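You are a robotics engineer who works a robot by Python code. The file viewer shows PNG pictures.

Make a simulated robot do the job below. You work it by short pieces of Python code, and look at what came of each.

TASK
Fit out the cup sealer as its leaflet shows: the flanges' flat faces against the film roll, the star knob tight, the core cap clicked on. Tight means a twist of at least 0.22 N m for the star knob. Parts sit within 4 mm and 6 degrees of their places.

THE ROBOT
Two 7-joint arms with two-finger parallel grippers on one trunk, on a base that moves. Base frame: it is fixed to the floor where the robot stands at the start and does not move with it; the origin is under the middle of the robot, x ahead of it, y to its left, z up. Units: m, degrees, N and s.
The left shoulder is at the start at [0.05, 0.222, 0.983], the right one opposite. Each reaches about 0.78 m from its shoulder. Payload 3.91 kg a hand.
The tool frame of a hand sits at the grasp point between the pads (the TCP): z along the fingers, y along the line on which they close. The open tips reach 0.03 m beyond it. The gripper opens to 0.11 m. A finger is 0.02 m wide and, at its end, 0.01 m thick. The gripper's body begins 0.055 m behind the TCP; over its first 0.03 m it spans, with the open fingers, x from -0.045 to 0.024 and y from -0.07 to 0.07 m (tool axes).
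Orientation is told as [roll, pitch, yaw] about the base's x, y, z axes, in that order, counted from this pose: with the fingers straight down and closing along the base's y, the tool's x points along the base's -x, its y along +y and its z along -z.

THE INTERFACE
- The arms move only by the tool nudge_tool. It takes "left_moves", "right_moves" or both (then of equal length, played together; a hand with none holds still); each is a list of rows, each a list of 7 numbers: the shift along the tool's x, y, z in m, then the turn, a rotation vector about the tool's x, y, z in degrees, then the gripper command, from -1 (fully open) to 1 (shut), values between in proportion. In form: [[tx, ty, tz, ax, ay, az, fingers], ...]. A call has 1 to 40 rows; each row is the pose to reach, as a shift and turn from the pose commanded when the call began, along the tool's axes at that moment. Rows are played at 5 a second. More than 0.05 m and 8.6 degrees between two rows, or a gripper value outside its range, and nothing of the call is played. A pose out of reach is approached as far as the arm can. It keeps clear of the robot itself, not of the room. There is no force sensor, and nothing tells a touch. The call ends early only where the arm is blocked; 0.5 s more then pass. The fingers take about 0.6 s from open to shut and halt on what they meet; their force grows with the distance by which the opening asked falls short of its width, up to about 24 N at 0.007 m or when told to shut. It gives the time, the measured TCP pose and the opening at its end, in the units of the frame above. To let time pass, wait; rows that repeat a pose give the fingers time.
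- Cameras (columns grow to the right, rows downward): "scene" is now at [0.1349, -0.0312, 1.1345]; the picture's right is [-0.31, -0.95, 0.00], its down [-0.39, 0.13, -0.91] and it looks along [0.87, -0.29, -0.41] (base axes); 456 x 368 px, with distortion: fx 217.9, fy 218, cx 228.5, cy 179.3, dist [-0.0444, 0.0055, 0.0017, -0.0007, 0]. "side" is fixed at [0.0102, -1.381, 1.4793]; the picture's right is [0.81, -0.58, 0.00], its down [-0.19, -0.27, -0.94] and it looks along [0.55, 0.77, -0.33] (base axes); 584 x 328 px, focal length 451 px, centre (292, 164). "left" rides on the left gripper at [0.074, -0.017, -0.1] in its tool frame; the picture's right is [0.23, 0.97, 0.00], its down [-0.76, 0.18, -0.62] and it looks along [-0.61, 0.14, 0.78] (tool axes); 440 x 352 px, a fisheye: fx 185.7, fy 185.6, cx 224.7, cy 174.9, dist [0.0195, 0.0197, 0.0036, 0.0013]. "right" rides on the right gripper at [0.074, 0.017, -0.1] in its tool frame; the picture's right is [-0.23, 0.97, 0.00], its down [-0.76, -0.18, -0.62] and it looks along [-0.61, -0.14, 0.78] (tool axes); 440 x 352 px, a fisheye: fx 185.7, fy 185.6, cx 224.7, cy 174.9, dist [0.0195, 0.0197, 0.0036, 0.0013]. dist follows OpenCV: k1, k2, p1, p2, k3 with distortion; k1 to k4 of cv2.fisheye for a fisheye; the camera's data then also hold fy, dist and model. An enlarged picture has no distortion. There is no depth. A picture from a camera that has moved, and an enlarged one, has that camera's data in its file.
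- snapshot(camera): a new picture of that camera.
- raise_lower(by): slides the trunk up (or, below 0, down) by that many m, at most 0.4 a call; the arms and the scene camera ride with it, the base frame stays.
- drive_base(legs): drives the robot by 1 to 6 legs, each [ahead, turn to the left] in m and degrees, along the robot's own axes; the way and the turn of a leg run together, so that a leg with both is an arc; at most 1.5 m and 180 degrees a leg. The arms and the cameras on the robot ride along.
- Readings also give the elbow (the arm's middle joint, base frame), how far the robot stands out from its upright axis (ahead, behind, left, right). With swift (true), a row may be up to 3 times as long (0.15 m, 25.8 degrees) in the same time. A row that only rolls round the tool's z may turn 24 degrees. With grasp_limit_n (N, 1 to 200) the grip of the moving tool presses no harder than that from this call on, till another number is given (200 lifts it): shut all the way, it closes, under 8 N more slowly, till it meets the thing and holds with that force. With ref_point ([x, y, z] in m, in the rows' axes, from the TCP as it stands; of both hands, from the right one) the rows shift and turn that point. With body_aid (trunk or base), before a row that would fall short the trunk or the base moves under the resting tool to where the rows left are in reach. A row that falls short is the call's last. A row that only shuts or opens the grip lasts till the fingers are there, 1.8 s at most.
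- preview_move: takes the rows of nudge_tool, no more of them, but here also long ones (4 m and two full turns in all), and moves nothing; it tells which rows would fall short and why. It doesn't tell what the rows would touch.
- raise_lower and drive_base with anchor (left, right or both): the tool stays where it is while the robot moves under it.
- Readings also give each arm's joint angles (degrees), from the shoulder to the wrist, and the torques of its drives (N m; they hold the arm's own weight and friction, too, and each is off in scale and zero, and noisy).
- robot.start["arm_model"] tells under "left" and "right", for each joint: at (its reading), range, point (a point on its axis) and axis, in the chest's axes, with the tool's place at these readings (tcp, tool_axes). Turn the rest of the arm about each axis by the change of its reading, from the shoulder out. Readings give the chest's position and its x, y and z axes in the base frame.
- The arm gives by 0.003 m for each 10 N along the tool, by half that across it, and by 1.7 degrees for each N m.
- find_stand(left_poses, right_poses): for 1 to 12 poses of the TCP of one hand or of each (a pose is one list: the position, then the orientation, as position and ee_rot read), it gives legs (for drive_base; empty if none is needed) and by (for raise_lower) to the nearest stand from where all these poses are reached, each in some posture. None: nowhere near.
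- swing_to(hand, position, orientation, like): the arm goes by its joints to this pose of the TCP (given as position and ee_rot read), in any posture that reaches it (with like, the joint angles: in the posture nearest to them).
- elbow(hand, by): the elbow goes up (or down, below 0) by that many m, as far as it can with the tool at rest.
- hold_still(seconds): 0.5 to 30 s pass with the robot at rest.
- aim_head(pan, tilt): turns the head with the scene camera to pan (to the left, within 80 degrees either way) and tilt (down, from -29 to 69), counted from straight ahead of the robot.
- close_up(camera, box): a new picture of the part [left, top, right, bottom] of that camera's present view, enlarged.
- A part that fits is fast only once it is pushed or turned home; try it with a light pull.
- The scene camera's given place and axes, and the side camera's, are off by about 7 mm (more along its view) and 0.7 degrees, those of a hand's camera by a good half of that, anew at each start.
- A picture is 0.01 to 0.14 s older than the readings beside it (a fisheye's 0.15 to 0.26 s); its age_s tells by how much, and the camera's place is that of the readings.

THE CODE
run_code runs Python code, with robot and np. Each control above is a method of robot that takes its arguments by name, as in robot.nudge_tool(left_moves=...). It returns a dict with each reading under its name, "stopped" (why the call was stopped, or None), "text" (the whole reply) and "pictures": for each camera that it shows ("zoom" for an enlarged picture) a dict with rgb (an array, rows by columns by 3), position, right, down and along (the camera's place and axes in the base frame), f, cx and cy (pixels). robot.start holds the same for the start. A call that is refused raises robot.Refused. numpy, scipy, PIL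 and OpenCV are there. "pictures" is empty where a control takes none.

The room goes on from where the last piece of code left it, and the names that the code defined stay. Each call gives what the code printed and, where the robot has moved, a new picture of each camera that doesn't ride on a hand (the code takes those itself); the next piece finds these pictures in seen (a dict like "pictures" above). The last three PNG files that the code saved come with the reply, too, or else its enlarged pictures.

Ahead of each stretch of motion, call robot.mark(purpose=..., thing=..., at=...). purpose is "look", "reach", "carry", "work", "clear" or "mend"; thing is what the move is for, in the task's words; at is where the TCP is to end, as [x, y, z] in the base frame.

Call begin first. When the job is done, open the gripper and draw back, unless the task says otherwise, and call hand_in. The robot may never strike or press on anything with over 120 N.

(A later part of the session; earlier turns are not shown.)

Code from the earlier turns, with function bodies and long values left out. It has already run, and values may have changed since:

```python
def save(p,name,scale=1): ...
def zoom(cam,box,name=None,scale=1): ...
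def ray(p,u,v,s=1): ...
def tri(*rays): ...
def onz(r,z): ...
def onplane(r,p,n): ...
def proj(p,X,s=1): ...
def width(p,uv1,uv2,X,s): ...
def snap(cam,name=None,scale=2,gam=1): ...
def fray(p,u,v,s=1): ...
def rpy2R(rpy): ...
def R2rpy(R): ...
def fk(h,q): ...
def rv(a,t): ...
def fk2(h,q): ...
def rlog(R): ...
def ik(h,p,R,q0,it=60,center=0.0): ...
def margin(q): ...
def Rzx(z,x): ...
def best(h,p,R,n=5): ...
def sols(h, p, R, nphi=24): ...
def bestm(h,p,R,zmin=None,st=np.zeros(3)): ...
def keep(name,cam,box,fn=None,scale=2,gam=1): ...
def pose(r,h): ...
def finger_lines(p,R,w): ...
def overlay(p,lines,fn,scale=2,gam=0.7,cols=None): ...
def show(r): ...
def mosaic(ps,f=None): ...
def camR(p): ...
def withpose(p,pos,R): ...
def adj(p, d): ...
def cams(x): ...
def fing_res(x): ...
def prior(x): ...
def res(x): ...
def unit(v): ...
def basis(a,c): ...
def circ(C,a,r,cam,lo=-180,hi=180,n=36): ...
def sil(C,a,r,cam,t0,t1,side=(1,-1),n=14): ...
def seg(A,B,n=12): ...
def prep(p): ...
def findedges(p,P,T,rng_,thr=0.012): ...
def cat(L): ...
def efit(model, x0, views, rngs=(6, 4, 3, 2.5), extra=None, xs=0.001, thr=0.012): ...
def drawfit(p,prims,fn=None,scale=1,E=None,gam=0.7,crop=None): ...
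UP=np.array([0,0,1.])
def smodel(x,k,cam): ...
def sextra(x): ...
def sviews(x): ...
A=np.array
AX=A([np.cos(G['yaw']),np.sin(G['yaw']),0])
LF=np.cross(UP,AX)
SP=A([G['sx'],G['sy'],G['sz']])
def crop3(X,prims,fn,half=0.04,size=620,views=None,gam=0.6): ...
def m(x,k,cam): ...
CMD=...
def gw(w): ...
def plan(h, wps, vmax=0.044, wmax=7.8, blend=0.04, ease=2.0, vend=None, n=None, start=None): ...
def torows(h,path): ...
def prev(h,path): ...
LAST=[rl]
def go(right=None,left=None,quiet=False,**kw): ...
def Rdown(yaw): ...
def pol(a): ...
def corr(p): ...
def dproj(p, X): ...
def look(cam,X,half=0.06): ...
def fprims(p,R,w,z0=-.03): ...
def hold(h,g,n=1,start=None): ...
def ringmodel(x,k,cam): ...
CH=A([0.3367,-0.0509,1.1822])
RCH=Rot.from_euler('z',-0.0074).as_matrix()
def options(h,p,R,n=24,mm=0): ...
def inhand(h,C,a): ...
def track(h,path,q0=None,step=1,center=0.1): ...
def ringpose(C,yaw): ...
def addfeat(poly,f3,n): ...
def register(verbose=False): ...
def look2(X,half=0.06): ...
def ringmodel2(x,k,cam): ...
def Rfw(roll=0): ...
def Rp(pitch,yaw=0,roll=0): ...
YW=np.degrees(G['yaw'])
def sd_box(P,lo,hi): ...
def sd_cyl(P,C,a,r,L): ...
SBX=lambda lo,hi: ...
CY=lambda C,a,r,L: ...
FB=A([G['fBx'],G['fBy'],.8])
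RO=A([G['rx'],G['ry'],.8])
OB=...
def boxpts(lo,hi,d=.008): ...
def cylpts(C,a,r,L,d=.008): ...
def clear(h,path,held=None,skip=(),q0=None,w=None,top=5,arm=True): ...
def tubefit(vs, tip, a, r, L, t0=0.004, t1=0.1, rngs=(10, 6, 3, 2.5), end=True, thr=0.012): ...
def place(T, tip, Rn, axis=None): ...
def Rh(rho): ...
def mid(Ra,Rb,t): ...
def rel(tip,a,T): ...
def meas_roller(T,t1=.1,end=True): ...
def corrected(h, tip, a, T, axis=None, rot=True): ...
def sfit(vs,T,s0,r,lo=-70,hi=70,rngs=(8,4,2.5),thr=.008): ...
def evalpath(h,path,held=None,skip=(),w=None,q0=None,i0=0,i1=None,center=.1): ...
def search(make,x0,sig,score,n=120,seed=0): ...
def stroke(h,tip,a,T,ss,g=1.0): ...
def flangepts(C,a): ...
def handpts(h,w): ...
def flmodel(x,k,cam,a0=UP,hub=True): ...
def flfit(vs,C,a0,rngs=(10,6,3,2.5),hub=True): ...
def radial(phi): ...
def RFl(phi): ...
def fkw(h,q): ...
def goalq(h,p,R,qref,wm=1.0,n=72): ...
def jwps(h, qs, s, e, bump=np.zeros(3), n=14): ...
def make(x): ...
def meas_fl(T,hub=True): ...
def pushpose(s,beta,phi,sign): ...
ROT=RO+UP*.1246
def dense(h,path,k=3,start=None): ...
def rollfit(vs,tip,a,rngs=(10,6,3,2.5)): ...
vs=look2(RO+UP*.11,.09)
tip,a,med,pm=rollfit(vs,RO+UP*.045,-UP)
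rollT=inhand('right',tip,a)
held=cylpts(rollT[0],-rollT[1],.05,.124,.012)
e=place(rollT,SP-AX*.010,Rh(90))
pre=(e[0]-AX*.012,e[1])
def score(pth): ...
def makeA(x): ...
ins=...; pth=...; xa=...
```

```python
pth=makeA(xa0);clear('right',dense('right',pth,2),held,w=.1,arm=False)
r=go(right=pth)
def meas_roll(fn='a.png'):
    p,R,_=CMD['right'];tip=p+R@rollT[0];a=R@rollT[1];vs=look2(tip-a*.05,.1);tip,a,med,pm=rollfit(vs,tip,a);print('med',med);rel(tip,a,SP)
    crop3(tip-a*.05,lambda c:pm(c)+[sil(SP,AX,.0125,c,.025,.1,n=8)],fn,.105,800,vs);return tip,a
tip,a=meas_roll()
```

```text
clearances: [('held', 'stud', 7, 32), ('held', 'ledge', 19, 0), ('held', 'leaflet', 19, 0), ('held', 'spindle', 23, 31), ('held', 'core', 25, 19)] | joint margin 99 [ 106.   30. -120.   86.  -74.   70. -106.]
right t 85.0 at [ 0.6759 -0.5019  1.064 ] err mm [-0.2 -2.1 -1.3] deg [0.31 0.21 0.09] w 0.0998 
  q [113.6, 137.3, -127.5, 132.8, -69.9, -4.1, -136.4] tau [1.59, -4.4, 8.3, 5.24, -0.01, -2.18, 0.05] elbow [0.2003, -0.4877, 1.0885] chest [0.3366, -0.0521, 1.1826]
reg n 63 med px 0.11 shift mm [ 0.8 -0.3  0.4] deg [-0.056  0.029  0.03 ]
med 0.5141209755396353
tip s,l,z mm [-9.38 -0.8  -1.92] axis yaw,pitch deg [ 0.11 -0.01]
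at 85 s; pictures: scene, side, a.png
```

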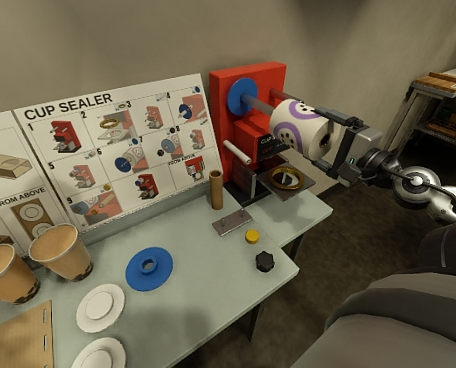

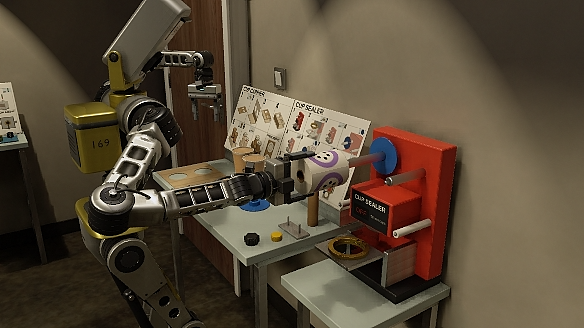

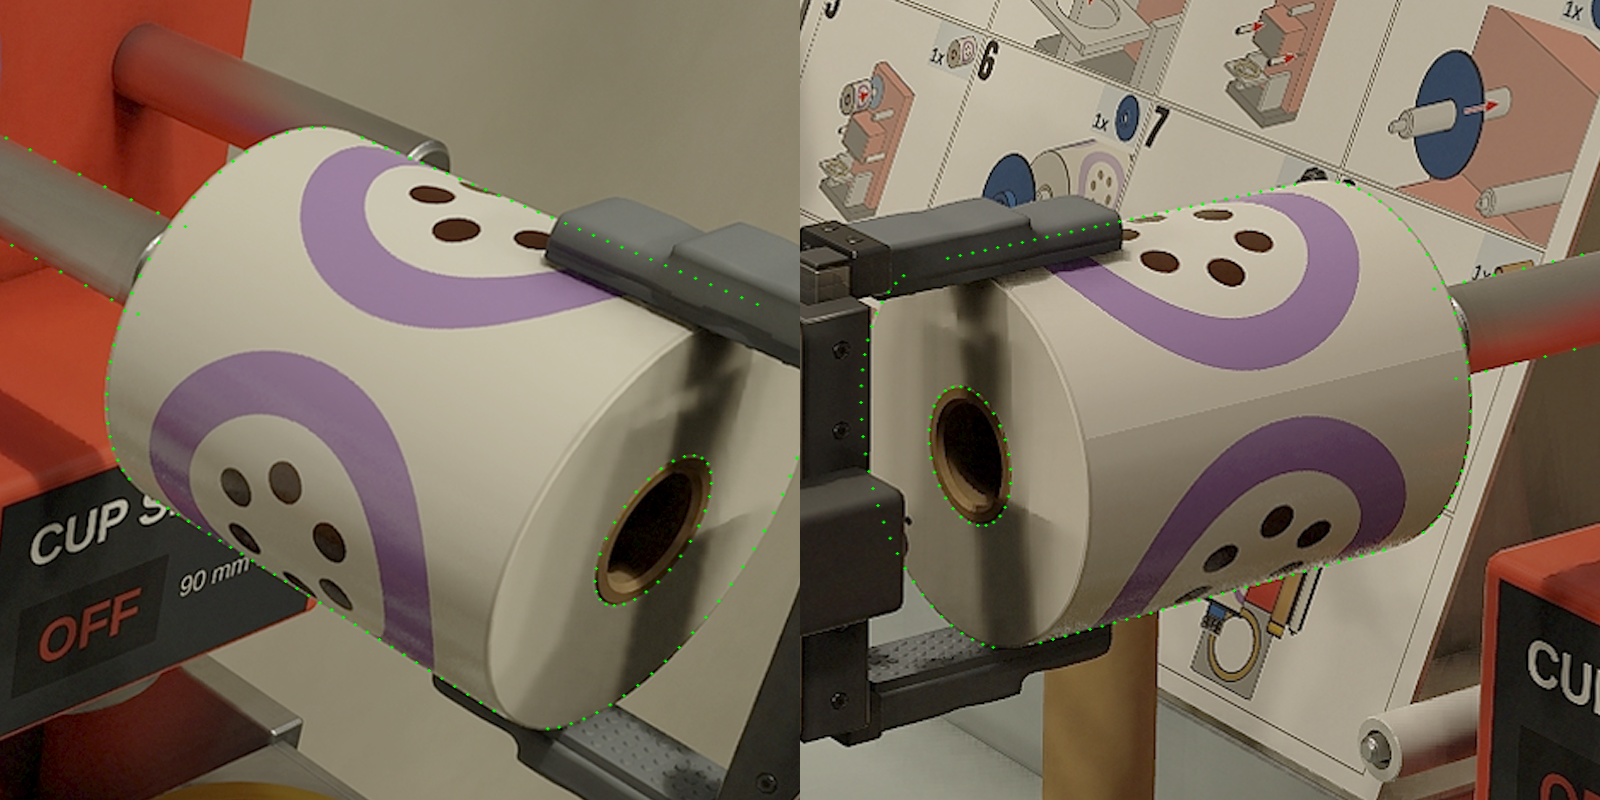

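```python
robot.mark(purpose='work',thing='film roll',at=list(SP+AX*.05))
pth=stroke('right',tip,a,SP,[-.003,.007,.015,.021,.028,.038,.046])
r=go(right=pth)
tip,a=meas_roll()
```

```text
right t 87.6 at [ 0.7306 -0.5014  1.066 ] err mm [-0.9 -1.3 -1.2] deg [0.21 0.32 0.  ] w 0.0998 
  q [106.2, 118.5, -126.3, 127.8, -57.6, -19.3, -140.5] tau [6.19, -3.95, 10.17, 4.57, -0.78, -2.13, -0.04] elbow [0.2619, -0.5415, 1.1333] chest [0.3368, -0.0523, 1.1825]
reg n 64 med px 0.11 shift mm [ 0.9 -0.5  0.5] deg [-0.073  0.027  0.018]
med 0.29719482803492525
tip s,l,z mm [45.44  0.6   0.9 ] axis yaw,pitch deg [-0.01 -0.08]
at 88 s; pictures: scene, side, a.png
```

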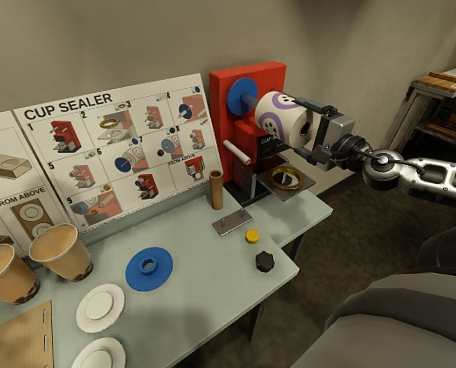

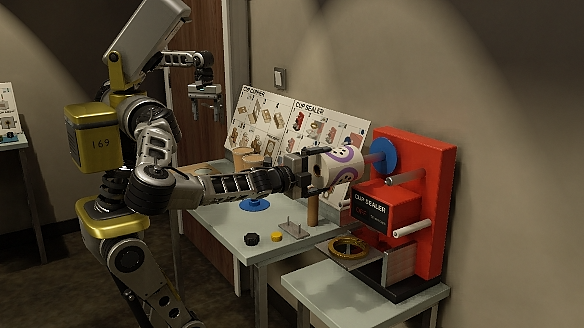

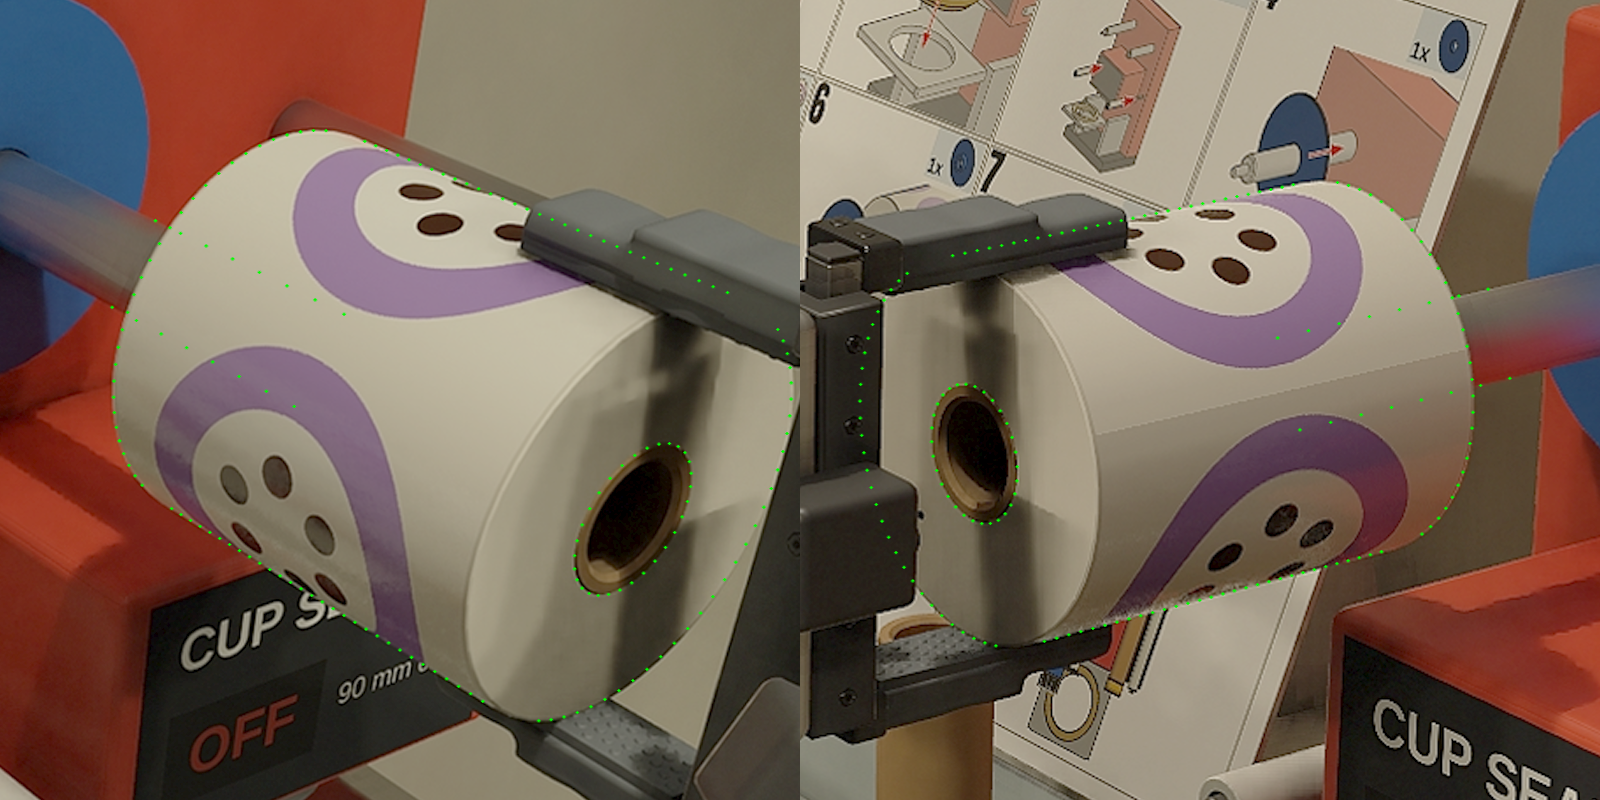

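```python
pth=stroke('right',tip,a,SP-UP*.0002,[.053,.068,.086,.104,.122,.139,.152,.160,.165])
print(robot.preview_move(right_moves=torows('right',pth))['text'])
r=go(right=pth)
tip,a=meas_roll()
```

```text
every row is in reach
right t 89.8 at [ 0.8475 -0.5045  1.0656] err mm [-3.5 -0.7 -0.4] deg [0.31 0.2  0.09] w 0.0999 
  q [101.0, 90.2, -123.5, 109.2, -50.2, -29.9, -133.5] tau [15.21, -4.02, 13.54, 1.2, -1.18, -2.74, -0.05] elbow [0.4008, -0.5705, 1.1717] chest [0.3368, -0.0514, 1.1809]
reg n 62 med px 0.12 shift mm [ 0.2 -0.8 -0.8] deg [-0.056  0.018  0.054]
med 0.27135615907305033
tip s,l,z mm [162.53   0.24   1.05] axis yaw,pitch deg [-0.11  0.15]
at 90 s; pictures: scene, side, a.png
```

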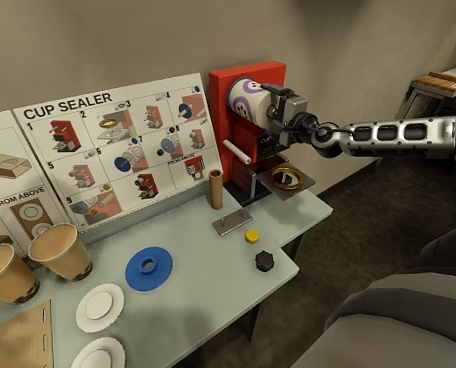

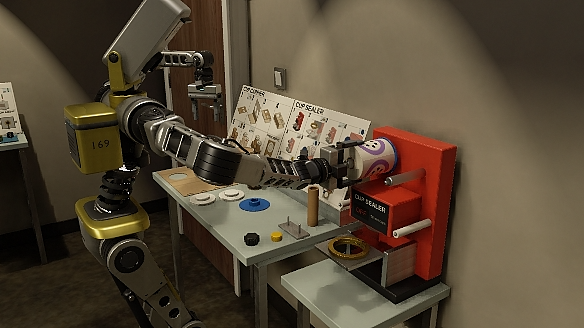

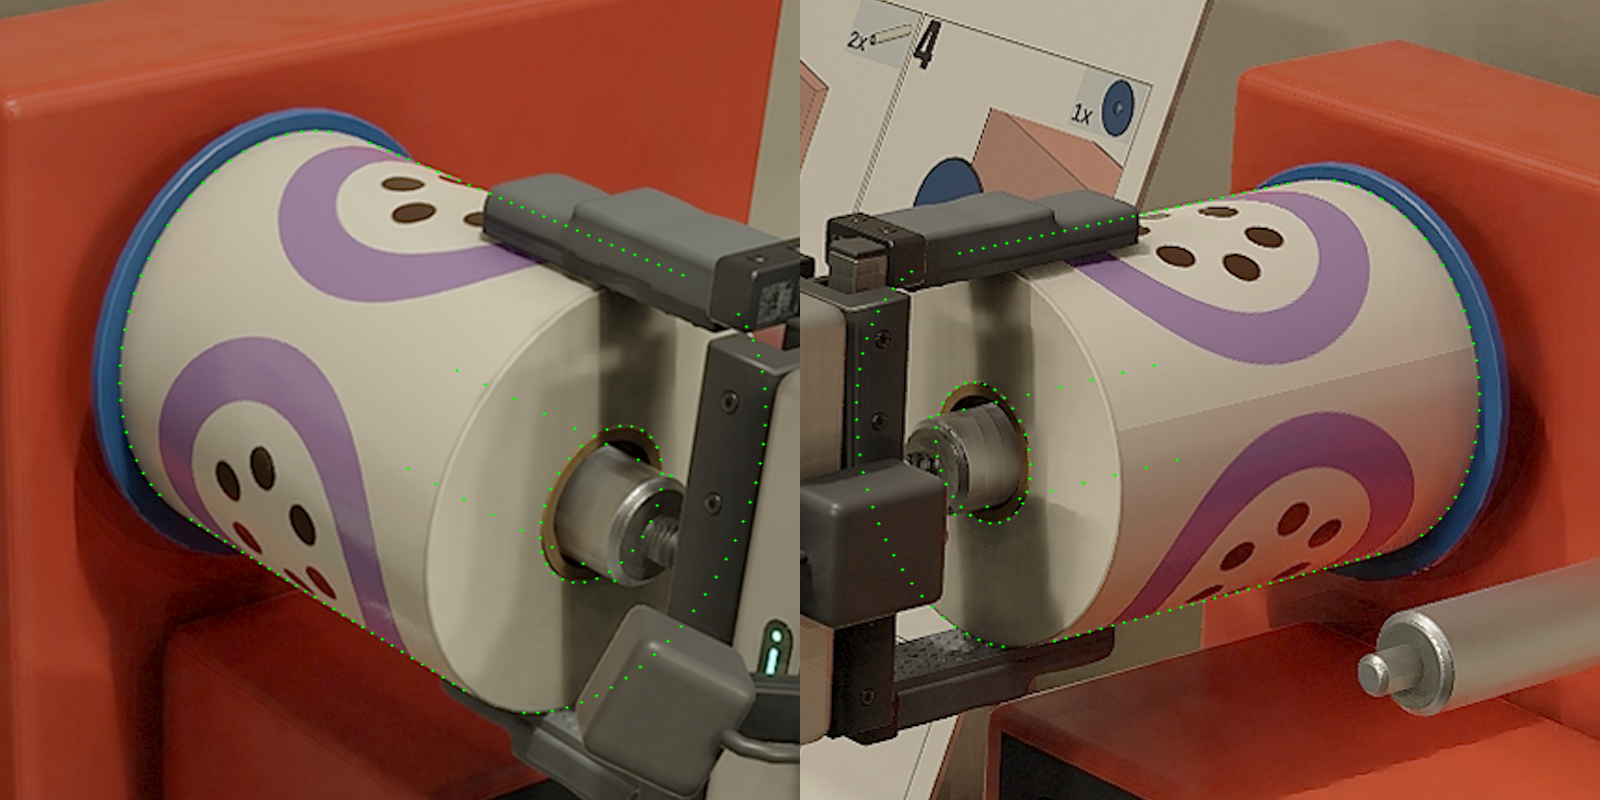

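```python
p0,R0_,_=CMD['right']
robot.mark(purpose='clear',thing='film roll',at=list(p0-AX*.095))
op=[[p0-AX*.002-UP*.001,R0_,-1.0]]*2
r=go(right=op+plan('right',[(p0-AX*.095-UP*.001,)],start=op[-1],vmax=.035,ease=1.2))
vs=look2(SP+AX*.1,.1);tip,a,med,pm=rollfit(vs,SP+AX*.163,AX);rel(tip,a,SP)
OB['rollon']=CY(SP+AX*.0385,AX,.0515,.125)
qn=A(LAST[0]['right_joint angles'],float)
def jsearch(pre,tail,qg,held=None,w=None,g=None,n=150,seed=0,x0=None,skip=(),after=(),i0=0,i1=None,clmax=.03):
    qn=A(LAST[0]['right_joint angles'],float)
    def make(x):
        wp=jwps('right',[qn,qn*.5+qg*.5+x[:7],qg],CMD['right'],pre,bump=x[7:10],n=10)
        if g is not None:wp[5]=(*wp[5],g)
        return plan('right',wp+tail,wmax=8.2,blend=.04)
    def score(pth):
        mm,cl,tr,q,jm=evalpath('right',pth+list(after),held,w=w,skip=skip,i0=i0,i1=(i1 or 0)-len(after) or None)
        L=sum(np.linalg.norm(a[0]-b[0]) for a,b in zip(pth,pth[1:]))
        return (-100 if mm<0 else min(mm,14)+min(cl,clmax)*1000-len(pth)*.7-tr*.01-jm*.3-40*L),round(mm),round(cl,3),len(pth),np.round(q),round(jm),round(L,3)
    x=search(make,np.zeros(10) if x0 is None else x0,[6]*7+[.015]*3,score,n=n,seed=seed);return make(x),x
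for yw in(0,-30):
    pre=(FB+UP*.12,Rdown(yw));qg=goalq('right',*pre,A([100,20,-120,100,-80,60,-90.]));print(yw,np.round(qg))
pre=(FB+UP*.12,Rdown(-10));qg=goalq('right',*pre,A([100,20,-120,100,-80,60,-90.]))
pth,x=jsearch(pre,[(FB+UP*.065,)],qg,w=.09,g=gw(.064),i0=2,i1=-2)
clear('right',dense('right',pth,2),arm=False);track('right',pth,step=2);prev('right',pth);
```

```text
right t 92.0 at [ 0.7574 -0.5008  1.0653] err mm [1.3 0.6 0.3] deg [0.31 0.2  0.09] w 0.1099 
  q [97.3, 109.4, -120.8, 124.1, -58.1, -26.0, -134.6] tau [2.86, -1.26, 5.41, 1.92, -0.34, -0.79, 0.08] elbow [0.3001, -0.5604, 1.161] chest [0.3364, -0.0511, 1.1809]
reg n 66 med px 0.11 shift mm [ 0.3  0.1 -0.8] deg [-0.029  0.025  0.01 ]
tip s,l,z mm [161.56  -0.14  -1.02] axis yaw,pitch deg [-0.05  0.08]
0 [ 102.   14. -119.   93.  -78.   64. -107.]
-30 [ 102.   14. -119.   93.  -78.   64.  -77.]
search 149 [  8.089 -10.85   -4.413   1.82   -4.066   2.643   2.489   0.011  -0.     -0.009] (np.float64(4.876812024000465), 20, np.float64(0.035), 19, array([  98.,   10., -126.,   89.,  -79.,   56.,  -97.]), 7, np.float64(0.515))
  clearances: [('fing', 'hubB', 19, 37), ('fing', 'rollon', 25, 4), ('fing', 'core', 25, 12), ('fing', 'flB', 31, 37), ('fing', 'table', 35, 37)] | joint margin 99 [  97.  109. -121.  124.  -58.  -26. -135.]
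   0 [ 0.762 -0.492  1.063] [  97.  108. -121.  124.  -59.  -26. -134.] m 20 e 0.0 elbow [ 0.31 -0.56  1.16]
   2 [ 0.798 -0.426  1.052] [  96.   97. -119.  121.  -62.  -18. -130.] m 23 e 0.0 elbow [ 0.36 -0.57  1.17]
   4 [ 0.825 -0.35   1.036] [  95.   86. -117.  117.  -65.   -8. -125.] m 27 e 0.0 elbow [ 0.42 -0.57  1.18]
   6 [ 0.835 -0.278  1.018] [  99.   74. -119.  114.  -63.    2. -127.] m 28 e 0.0 elbow [ 0.48 -0.55  1.19]
   8 [ 0.832 -0.215  0.999] [ 104.   61. -124.  111.  -66.   11. -122.] m 23 e 0.0 elbow [ 0.54 -0.53  1.21]
   10 [ 0.821 -0.167  0.977] [ 106.   48. -125.  107.  -70.   22. -116.] m 22 e 0.0 elbow [ 0.59 -0.49  1.23]
   12 [ 0.807 -0.137  0.949] [ 106.   36. -124.  102.  -72.   35. -110.] m 23 e 0.0 elbow [ 0.63 -0.44  1.24]
   14 [ 0.789 -0.111  0.928] [ 105.   24. -124.   97.  -74.   48. -103.] m 23 e 0.0 elbow [ 0.66 -0.38  1.25]
   16 [ 0.77  -0.088  0.905] [ 103.   12. -124.   92.  -76.   59.  -98.] m 23 e 0.0 elbow [ 0.67 -0.32  1.24]
   18 [ 0.769 -0.087  0.865] [  97.   11. -124.   89.  -82.   58.  -97.] m 23 e 0.0 elbow [ 0.68 -0.32  1.21]
19 rows: every row is in reach
at 92 s; pictures: scene, side, 557_zoom.png, 558_zoom.png, 559_zoom.png
```

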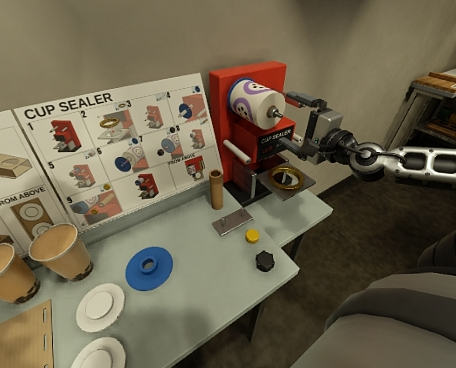

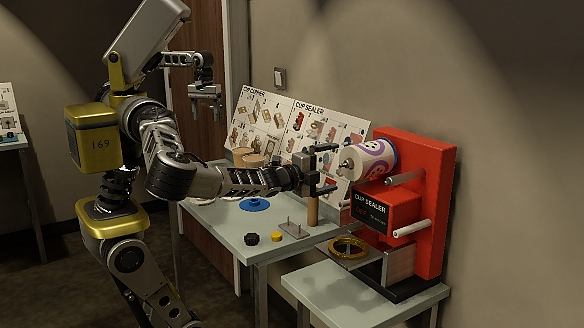

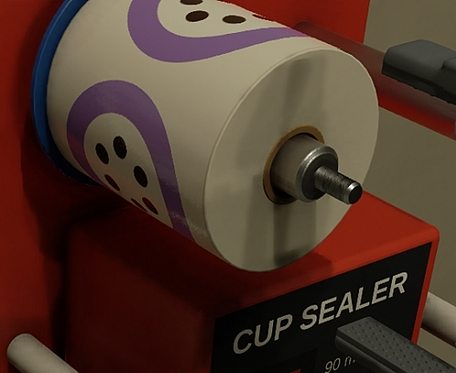

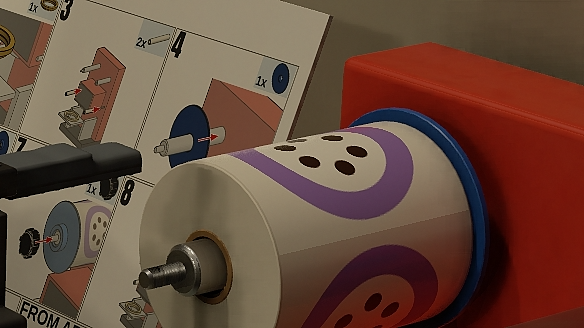

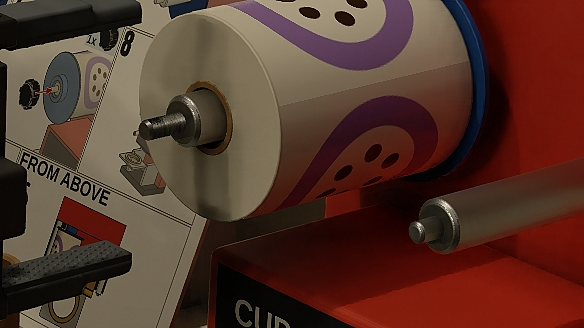

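```python
x2=x.copy();x2[7:10]+=[-.012,0,.006]
wp=jwps('right',[qn,qn*.5+qg*.5+x2[:7],qg],CMD['right'],pre,bump=x2[7:10],n=10);wp[1]=(*wp[1],gw(.064))
pth=plan('right',wp+[(FB+UP*.035,)],wmax=8.2,blend=.035,ease=2.5)
clear('right',dense('right',pth,2),arm=False,top=7);print(evalpath('right',pth));print(robot.preview_move(right_moves=torows('right',pth))['text'])
robot.mark(purpose='reach',thing='outer flange',at=list(FB+UP*.035))
r=go(right=pth)
vs=look2(FB+UP*.02,.06)
crop3(FB+UP*.02,lambda c:fprims(*CMD['right'][:2],r['right_gripper_width'])+[circ(FB+UP*.019,UP,.021,c,n=30)],'a.png',.06,600,vs)
```

```text
clearances: [('fing', 'flB', 1, 41), ('fing', 'table', 5, 41), ('fing', 'hubB', 11, 39), ('fing', 'rollon', 28, 4), ('body', 'cup', 40, 39), ('fing', 'spindle', 46, 3), ('fing', 'stud', 48, 2)] | joint margin 99 [  97.  109. -121.  124.  -58.  -26. -135.]
(np.float64(9.006456239688362), np.float64(-0.000999999999999987), np.float64(394.59007644679036), array([  95.5767,    7.8781, -129.2084,   86.3683,  -80.1528,   52.3067,  -97.2558]), np.float64(7.410258761251001))
every row is in reach
right t 96.7 at [ 0.7684 -0.087   0.8352] err mm [-0.3  0.2  0.2] deg [ 0.12  0.08 -0.2 ] w 0.0634 
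  q [94.7, 8.7, -127.8, 86.3, -81.2, 53.3, -97.2] tau [15.1, 0.2, 4.28, -0.57, -0.04, -0.11, 0.03] elbow [0.6809, -0.3081, 1.1934] chest [0.3378, -0.0503, 1.1819]
reg n 39 med px 0.11 shift mm [0.1 0.2 0. ] deg [-0.011  0.021 -0.001]
at 97 s; pictures: scene, side, a.png
```

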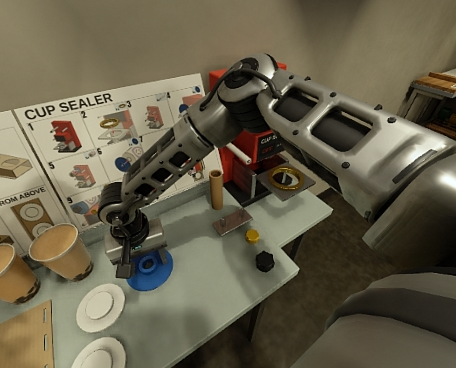

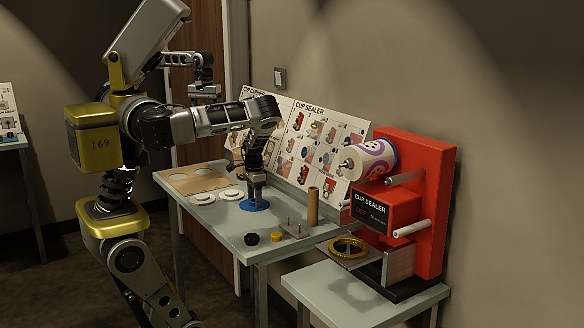

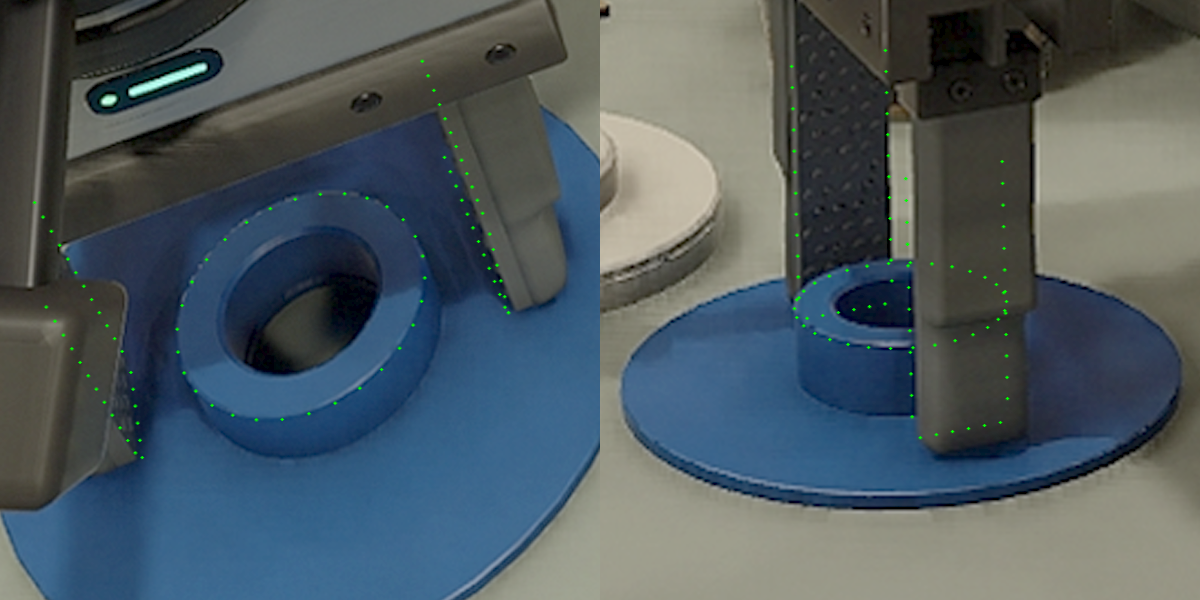

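```python
r=go(right=hold('right',1,1))
f2T=inhand('right',FB,UP);OB.pop('flB');OB.pop('hubB');held=flangepts(*f2T)
f2axis=(f2T[0],-f2T[1])
e=place(f2axis,SP-AX*.008,Rh(60));pre=(e[0]-AX*.018+LF*.02,e[1])
qg=goalq('right',*pre,A([97,109,-121,124,-58,-26,-105.]));print(np.round(qg))
p0,R0_,_=CMD['right'];qn=A(LAST[0]['right_joint angles'],float)
def jsearch2(head,pre,tail,qg,held=None,w=None,g=None,n=150,seed=0,x0=None,skip=(),after=(),i0=0,i1=None,clmax=.03,gi=2):
    # head: first waypoints (e.g. a straight lift); then a joint-space line with a searched middle; then tail
    h=list(head[-1])+[None];s=[A(h[0]),CMD['right'][1] if h[1] is None else h[1]]
    q1=ik('right',RCH.T@(s[0]-CH),RCH.T@s[1],A(LAST[0]['right_joint angles'],float),center=.05,it=30)[0]
    def make(x):
        wp=jwps('right',[q1,q1*.5+qg*.5+x[:7],qg],s,pre,bump=x[7:10],n=10)
        if g is not None:wp[gi]=(*wp[gi],g)
        return plan('right',list(head)+wp+list(tail),wmax=8.2,blend=.035)
    def score(pth):
        mm,cl,tr,q,jm=evalpath('right',pth+list(after),held,w=w,skip=skip,i0=i0,i1=(i1 or 0)-len(after) or None)
        L=sum(np.linalg.norm(a[0]-b[0]) for a,b in zip(pth,pth[1:]))
        return (-100 if mm<0 else min(mm,14)+min(cl,clmax)*1000-len(pth)*.7-tr*.01-jm*.3-40*L),round(mm),round(cl,3),len(pth),np.round(q),round(jm),round(L,3)
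    x=search(make,np.zeros(10) if x0 is None else x0,[6]*7+[.015]*3,score,n=n,seed=seed);return make(x),x
ins=[[e[0]+AX*s,e[1],1] for s in(.025,.05)]
pth,x=jsearch2([(p0+UP*.05,)],pre,[(e[0]-AX*.014,e[1]),e],qg,held,w=.042,after=ins,i0=3,i1=-5,x0=np.r_[np.zeros(7),-.03,0,.02])
clear('right',dense('right',pth,2)[4:],held,arm=False);track('right',pth,step=2);prev('right',pth+ins);
```

```text
right t 98.0 at [ 0.7682 -0.0871  0.8349] err mm [-0.5  0.1 -0.1] deg [ 0.21  0.06 -0.2 ] w 0.0405 
  q [94.7, 8.7, -127.9, 86.4, -81.3, 53.2, -97.1] tau [14.61, 0.55, 4.56, -0.92, 0.04, 0.01, 0.0] elbow [0.6809, -0.3081, 1.1934] chest [0.3378, -0.0504, 1.1819]
[  90.  111. -118.  129.  -58.  -31. -106.]
search 149 [  1.611   2.602   6.948   2.121 -10.916   4.385   0.652  -0.011  -0.004   0.004] (np.float64(2.8749502706018966), 15, np.float64(0.031), 21, array([  92.,   98., -116.,  116.,  -54.,  -30., -103.]), 7, np.float64(0.519))
  clearances: [('held', 'stud', 3, 31), ('fing', 'stud', 13, 37), ('held', 'rollon', 15, 28), ('held', 'spindle', 16, 30), ('fing', 'spindle', 34, 37)] | joint margin 99 [  95.    9. -128.   86.  -81.   53.  -97.]
   0 [ 0.769 -0.087  0.846] [  95.   10. -126.   87.  -82.   56.  -97.] m 21 e 0.0 elbow [ 0.68 -0.31  1.2 ]
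   2 [ 0.773 -0.098  0.891] [  98.   19. -120.   94.  -82.   56.  -96.] m 27 e 0.0 elbow [ 0.67 -0.35  1.21]
   4 [ 0.785 -0.125  0.911] [  97.   33. -117.  101.  -83.   46.  -97.] m 30 e 0.0 elbow [ 0.64 -0.42  1.21]
   6 [ 0.797 -0.159  0.94 ] [  96.   47. -115.  107.  -83.   36.  -97.] m 32 e 0.0 elbow [ 0.6  -0.48  1.2 ]
   8 [ 0.807 -0.2    0.977] [  96.   60. -112.  112.  -83.   25.  -98.] m 32 e 0.0 elbow [ 0.55 -0.52  1.19]
   10 [ 0.809 -0.247  1.006] [  93.   72. -111.  117.  -81.   15.  -99.] m 27 e 0.0 elbow [ 0.49 -0.55  1.18]
   12 [ 0.804 -0.298  1.023] [  91.   83. -110.  120.  -77.    3.  -99.] m 24 e 0.0 elbow [ 0.44 -0.57  1.18]
   14 [ 0.793 -0.354  1.04 ] [  92.   92. -114.  123.  -69.   -8. -103.] m 21 e 0.0 elbow [ 0.39 -0.57  1.17]
   16 [ 0.773 -0.415  1.053] [  90.  101. -115.  126.  -64.  -19. -104.] m 18 e 0.0 elbow [ 0.34 -0.57  1.17]
   18 [ 0.745 -0.476  1.063] [  89.  110. -116.  129.  -60.  -29. -104.] m 15 e 0.0 elbow [ 0.3  -0.56  1.17]
   20 [ 0.757 -0.502  1.065] [  90.  108. -116.  124.  -60.  -28. -101.] m 20 e 0.0 elbow [ 0.31 -0.56  1.17]
23 rows: every row is in reach
at 98 s; pictures: scene, side
```

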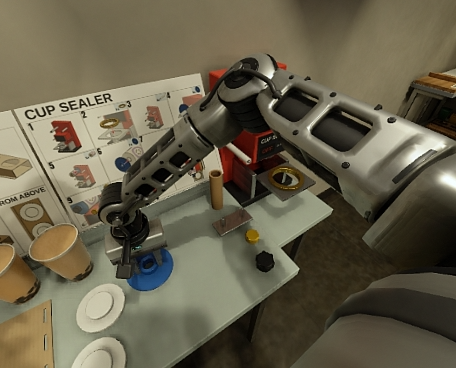

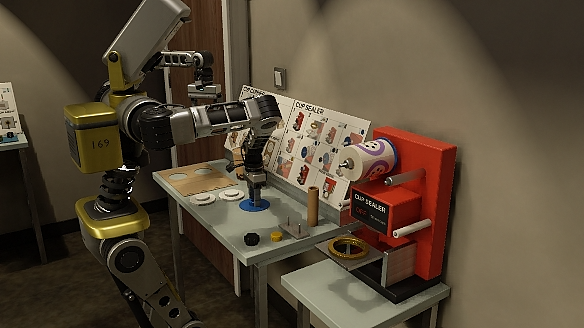

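```python
pre=(e[0]-AX*.042+LF*.055,mid(e[1],R0_,.04));qg=goalq('right',*pre,A([92,111,-118,130,-58,-26,-105.]))
pth,x=jsearch2([(p0+UP*.05,)],pre,[(e[0]-AX*.026,e[1]),e],qg,held,w=.042,after=ins,i0=3,i1=-3,x0=np.r_[np.zeros(7),-.02,0,.01],n=120)
d=dense('right',pth,3);clear('right',d[6:-6],held,arm=False);track('right',pth,step=3);prev('right',pth+ins);
```

```text
search 119 [ -0.135  -3.213   0.411   1.166 -10.07   -2.685   3.901  -0.007  -0.005  -0.008] (np.float64(-4.220933014106322), 8, np.float64(0.03), 22, array([  86.,   98., -110.,  116.,  -55.,  -30., -102.]), 8, np.float64(0.519))
  clearances: [('held', 'core', 30, 34), ('held', 'table', 35, 8), ('held', 'stud', 37, 49), ('fing', 'stud', 42, 53), ('fing', 'table', 47, 0)] | joint margin 99 [  95.    9. -128.   86.  -81.   53.  -97.]
   0 [ 0.769 -0.087  0.846] [  95.   10. -126.   87.  -82.   56.  -97.] m 21 e 0.0 elbow [ 0.68 -0.31  1.2 ]
   3 [ 0.768 -0.108  0.884] [  96.   25. -119.   98.  -83.   50.  -97.] m 28 e 0.0 elbow [ 0.66 -0.39  1.2 ]
   6 [ 0.769 -0.144  0.902] [  91.   45. -115.  107.  -84.   33.  -98.] m 32 e 0.0 elbow [ 0.61 -0.47  1.18]
   9 [ 0.773 -0.192  0.943] [  86.   64. -112.  116.  -82.   15. -100.] m 28 e 0.0 elbow [ 0.53 -0.53  1.17]
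   12 [ 0.772 -0.267  0.986] [  81.   81. -108.  123.  -77.   -1. -102.] m 21 e 0.0 elbow [ 0.44 -0.57  1.17]
   15 [ 0.757 -0.354  1.027] [  81.   97. -111.  130.  -67.  -17. -107.] m 14 e 0.0 elbow [ 0.36 -0.57  1.18]
   18 [ 0.721 -0.446  1.063] [  81.  112. -111.  136.  -59.  -31. -109.] m 8 e 0.0 elbow [ 0.29 -0.56  1.19]
   21 [ 0.757 -0.502  1.065] [  85.  108. -112.  124.  -61.  -30.  -99.] m 20 e 0.0 elbow [ 0.31 -0.56  1.18]
24 rows: every row is in reach
at 98 s; pictures: scene, side
```

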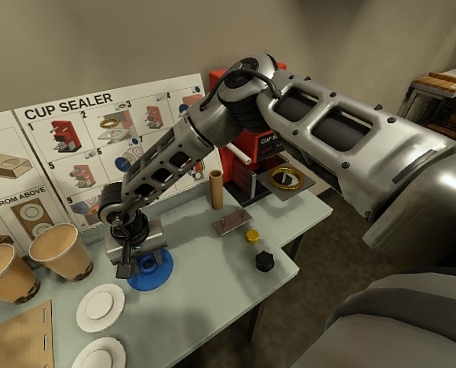

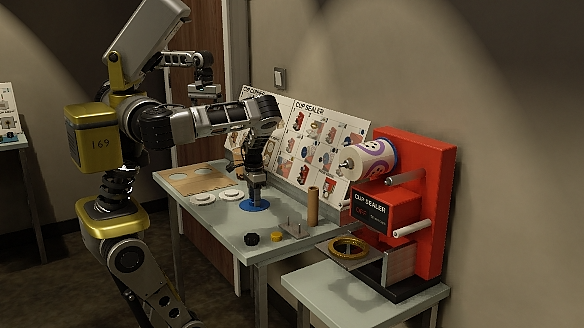

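```python
robot.mark(purpose='carry',thing='outer flange',at=list(SP+AX*.005))
r=go(right=pth)
C,a=meas_fl(f2T)
```

```text
right t 102.9 at [ 0.7561 -0.5027  1.066 ] err mm [-0.7 -0.9  1.1] deg [-0.1  -0.17 -0.05] w 0.0405 
  q [68.8, 106.4, -98.6, 124.1, -61.8, -34.2, -95.1] tau [3.1, 3.87, 5.73, 1.29, -0.33, -0.95, -0.03] elbow [0.3174, -0.5631, 1.1992] chest [0.3369, -0.0513, 1.1792]
reg n 65 med px 0.12 shift mm [ 0.3  0.2 -2. ] deg [-0.019  0.03   0.011]
med 0.25926030916251447
tip s,l,z mm [-7.93  0.48  1.35] axis yaw,pitch deg [-0.15 -0.17]
at 103 s; pictures: scene, side, a.png
```

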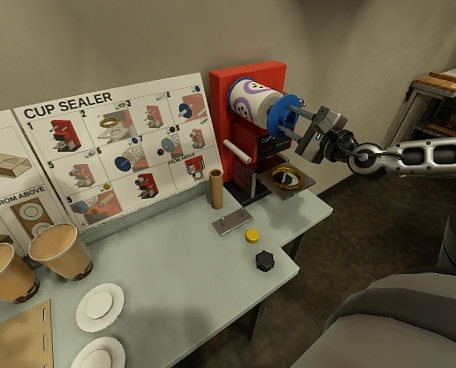

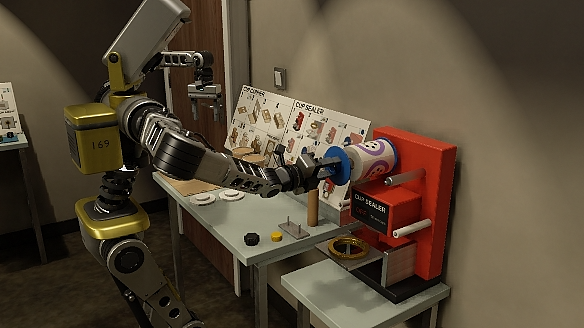

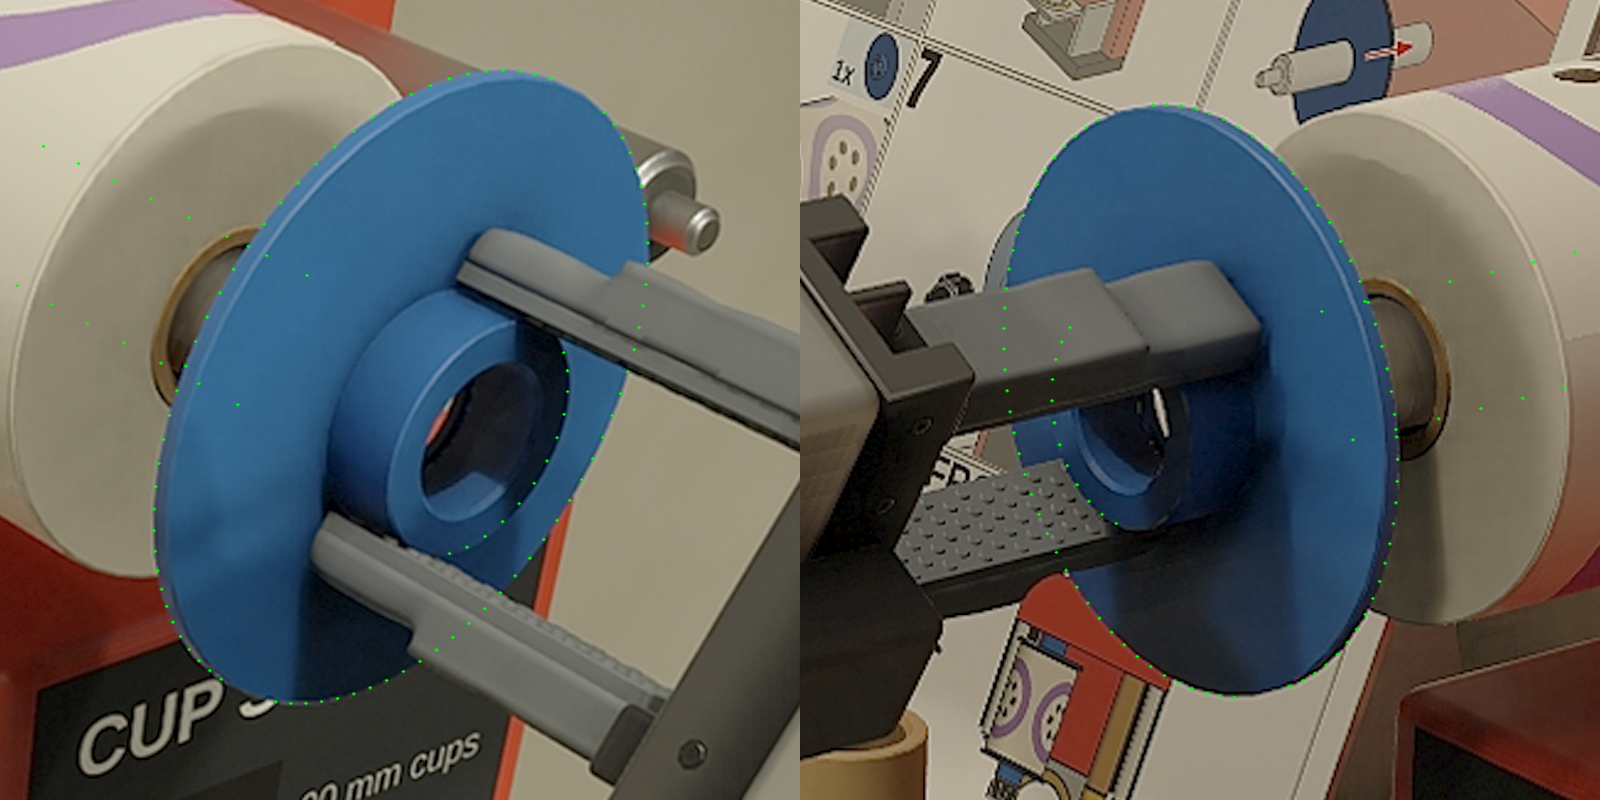

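```python
robot.mark(purpose='work',thing='outer flange',at=list(SP+AX*.005))
pth=stroke('right',C,-a,SP-UP*.0003,[-.002,.008,.016,.022,.029,.036,.041,.0445])
r=go(right=pth)
vs=look2(SP+AX*.1,.11)
def stack(vs):
    C2,a2,m2,pm2=flfit(vs,SP+AX*.0395,-AX);print('outer flange',round(m2,2),end=' ');rel(C2,-a2,SP)
    T=SP-UP*.001
    print('roll far end',sfit(vs,T,.1625,.05,rngs=(5,3,2.5)),'inner flange back edge',sfit(vs,SP-UP*.0008,.1665,.0559,rngs=(4,2.5)))
    return pm2
pm=stack(vs)
crop3(SP+AX*.1,lambda c:pm(c)+[circ(SP-UP*.001+AX*.163,AX,.05,c,-80,80)],'a.png',.11,800,vs)
```

```text
right t 104.8 at [ 0.8035 -0.5033  1.064 ] err mm [-5.8  0.4  0.9] deg [-0.1  0.  -0.2] w 0.0405 
  q [68.8, 97.6, -95.1, 116.4, -55.8, -32.4, -99.2] tau [6.6, 1.33, 7.65, -0.75, -0.31, -1.05, 0.04] elbow [0.3628, -0.5715, 1.1865] chest [0.3351, -0.0508, 1.1805]
reg n 65 med px 0.1 shift mm [-1.8  0.2 -1.6] deg [0.062 0.02  0.072]
outer flange 0.24 tip s,l,z mm [37.77 -0.36 -0.68] axis yaw,pitch deg [-0.07 -0.09]
roll far end (0.16197, 0.23) inner flange back edge (0.16657, 0.21)
at 105 s; pictures: scene, side, a.png
```

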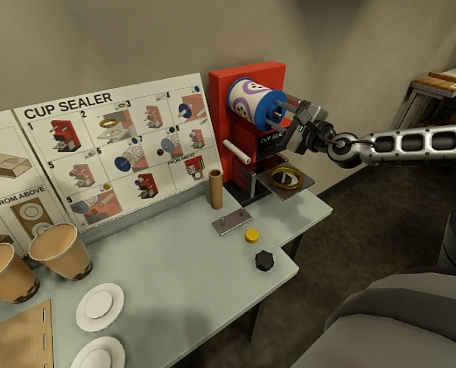

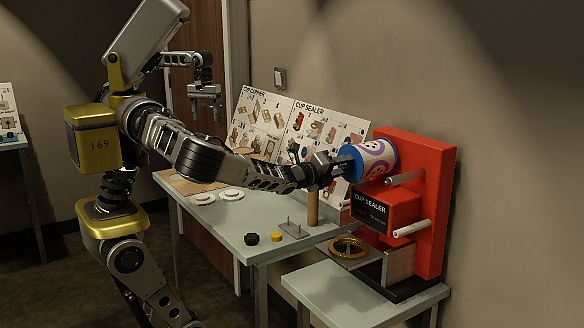

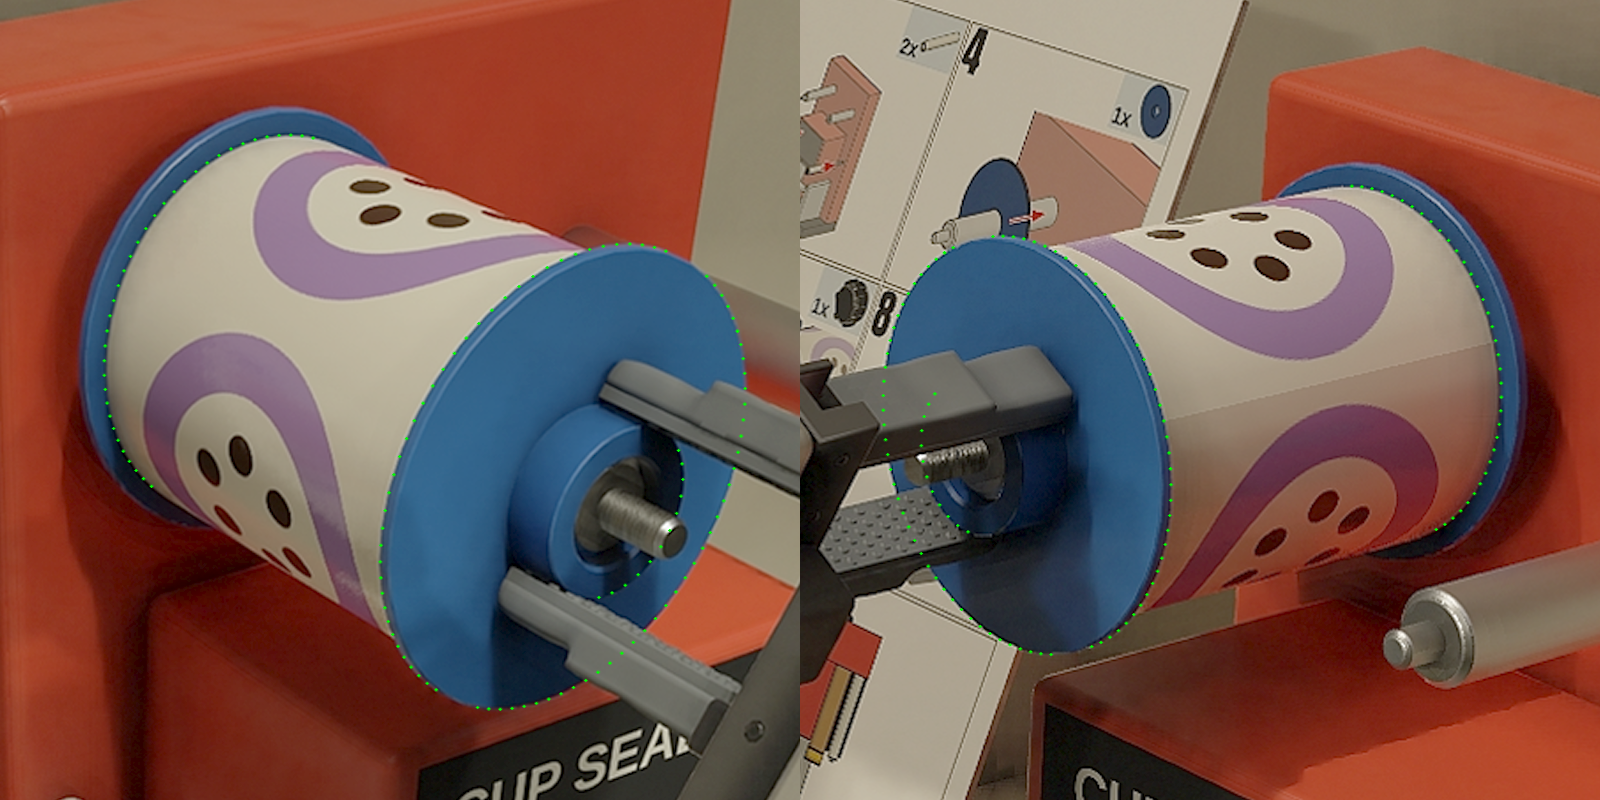

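```python
crop3(SP+AX*.163+UP*.04,None,'a.png',.03,700,vs)
crop3(SP+AX*.012,None,'b.png',.03,700,vs)
save(snap('right'),'c.png',1.5)
```

```text
at 105 s; pictures: a.png, b.png, c.png
```

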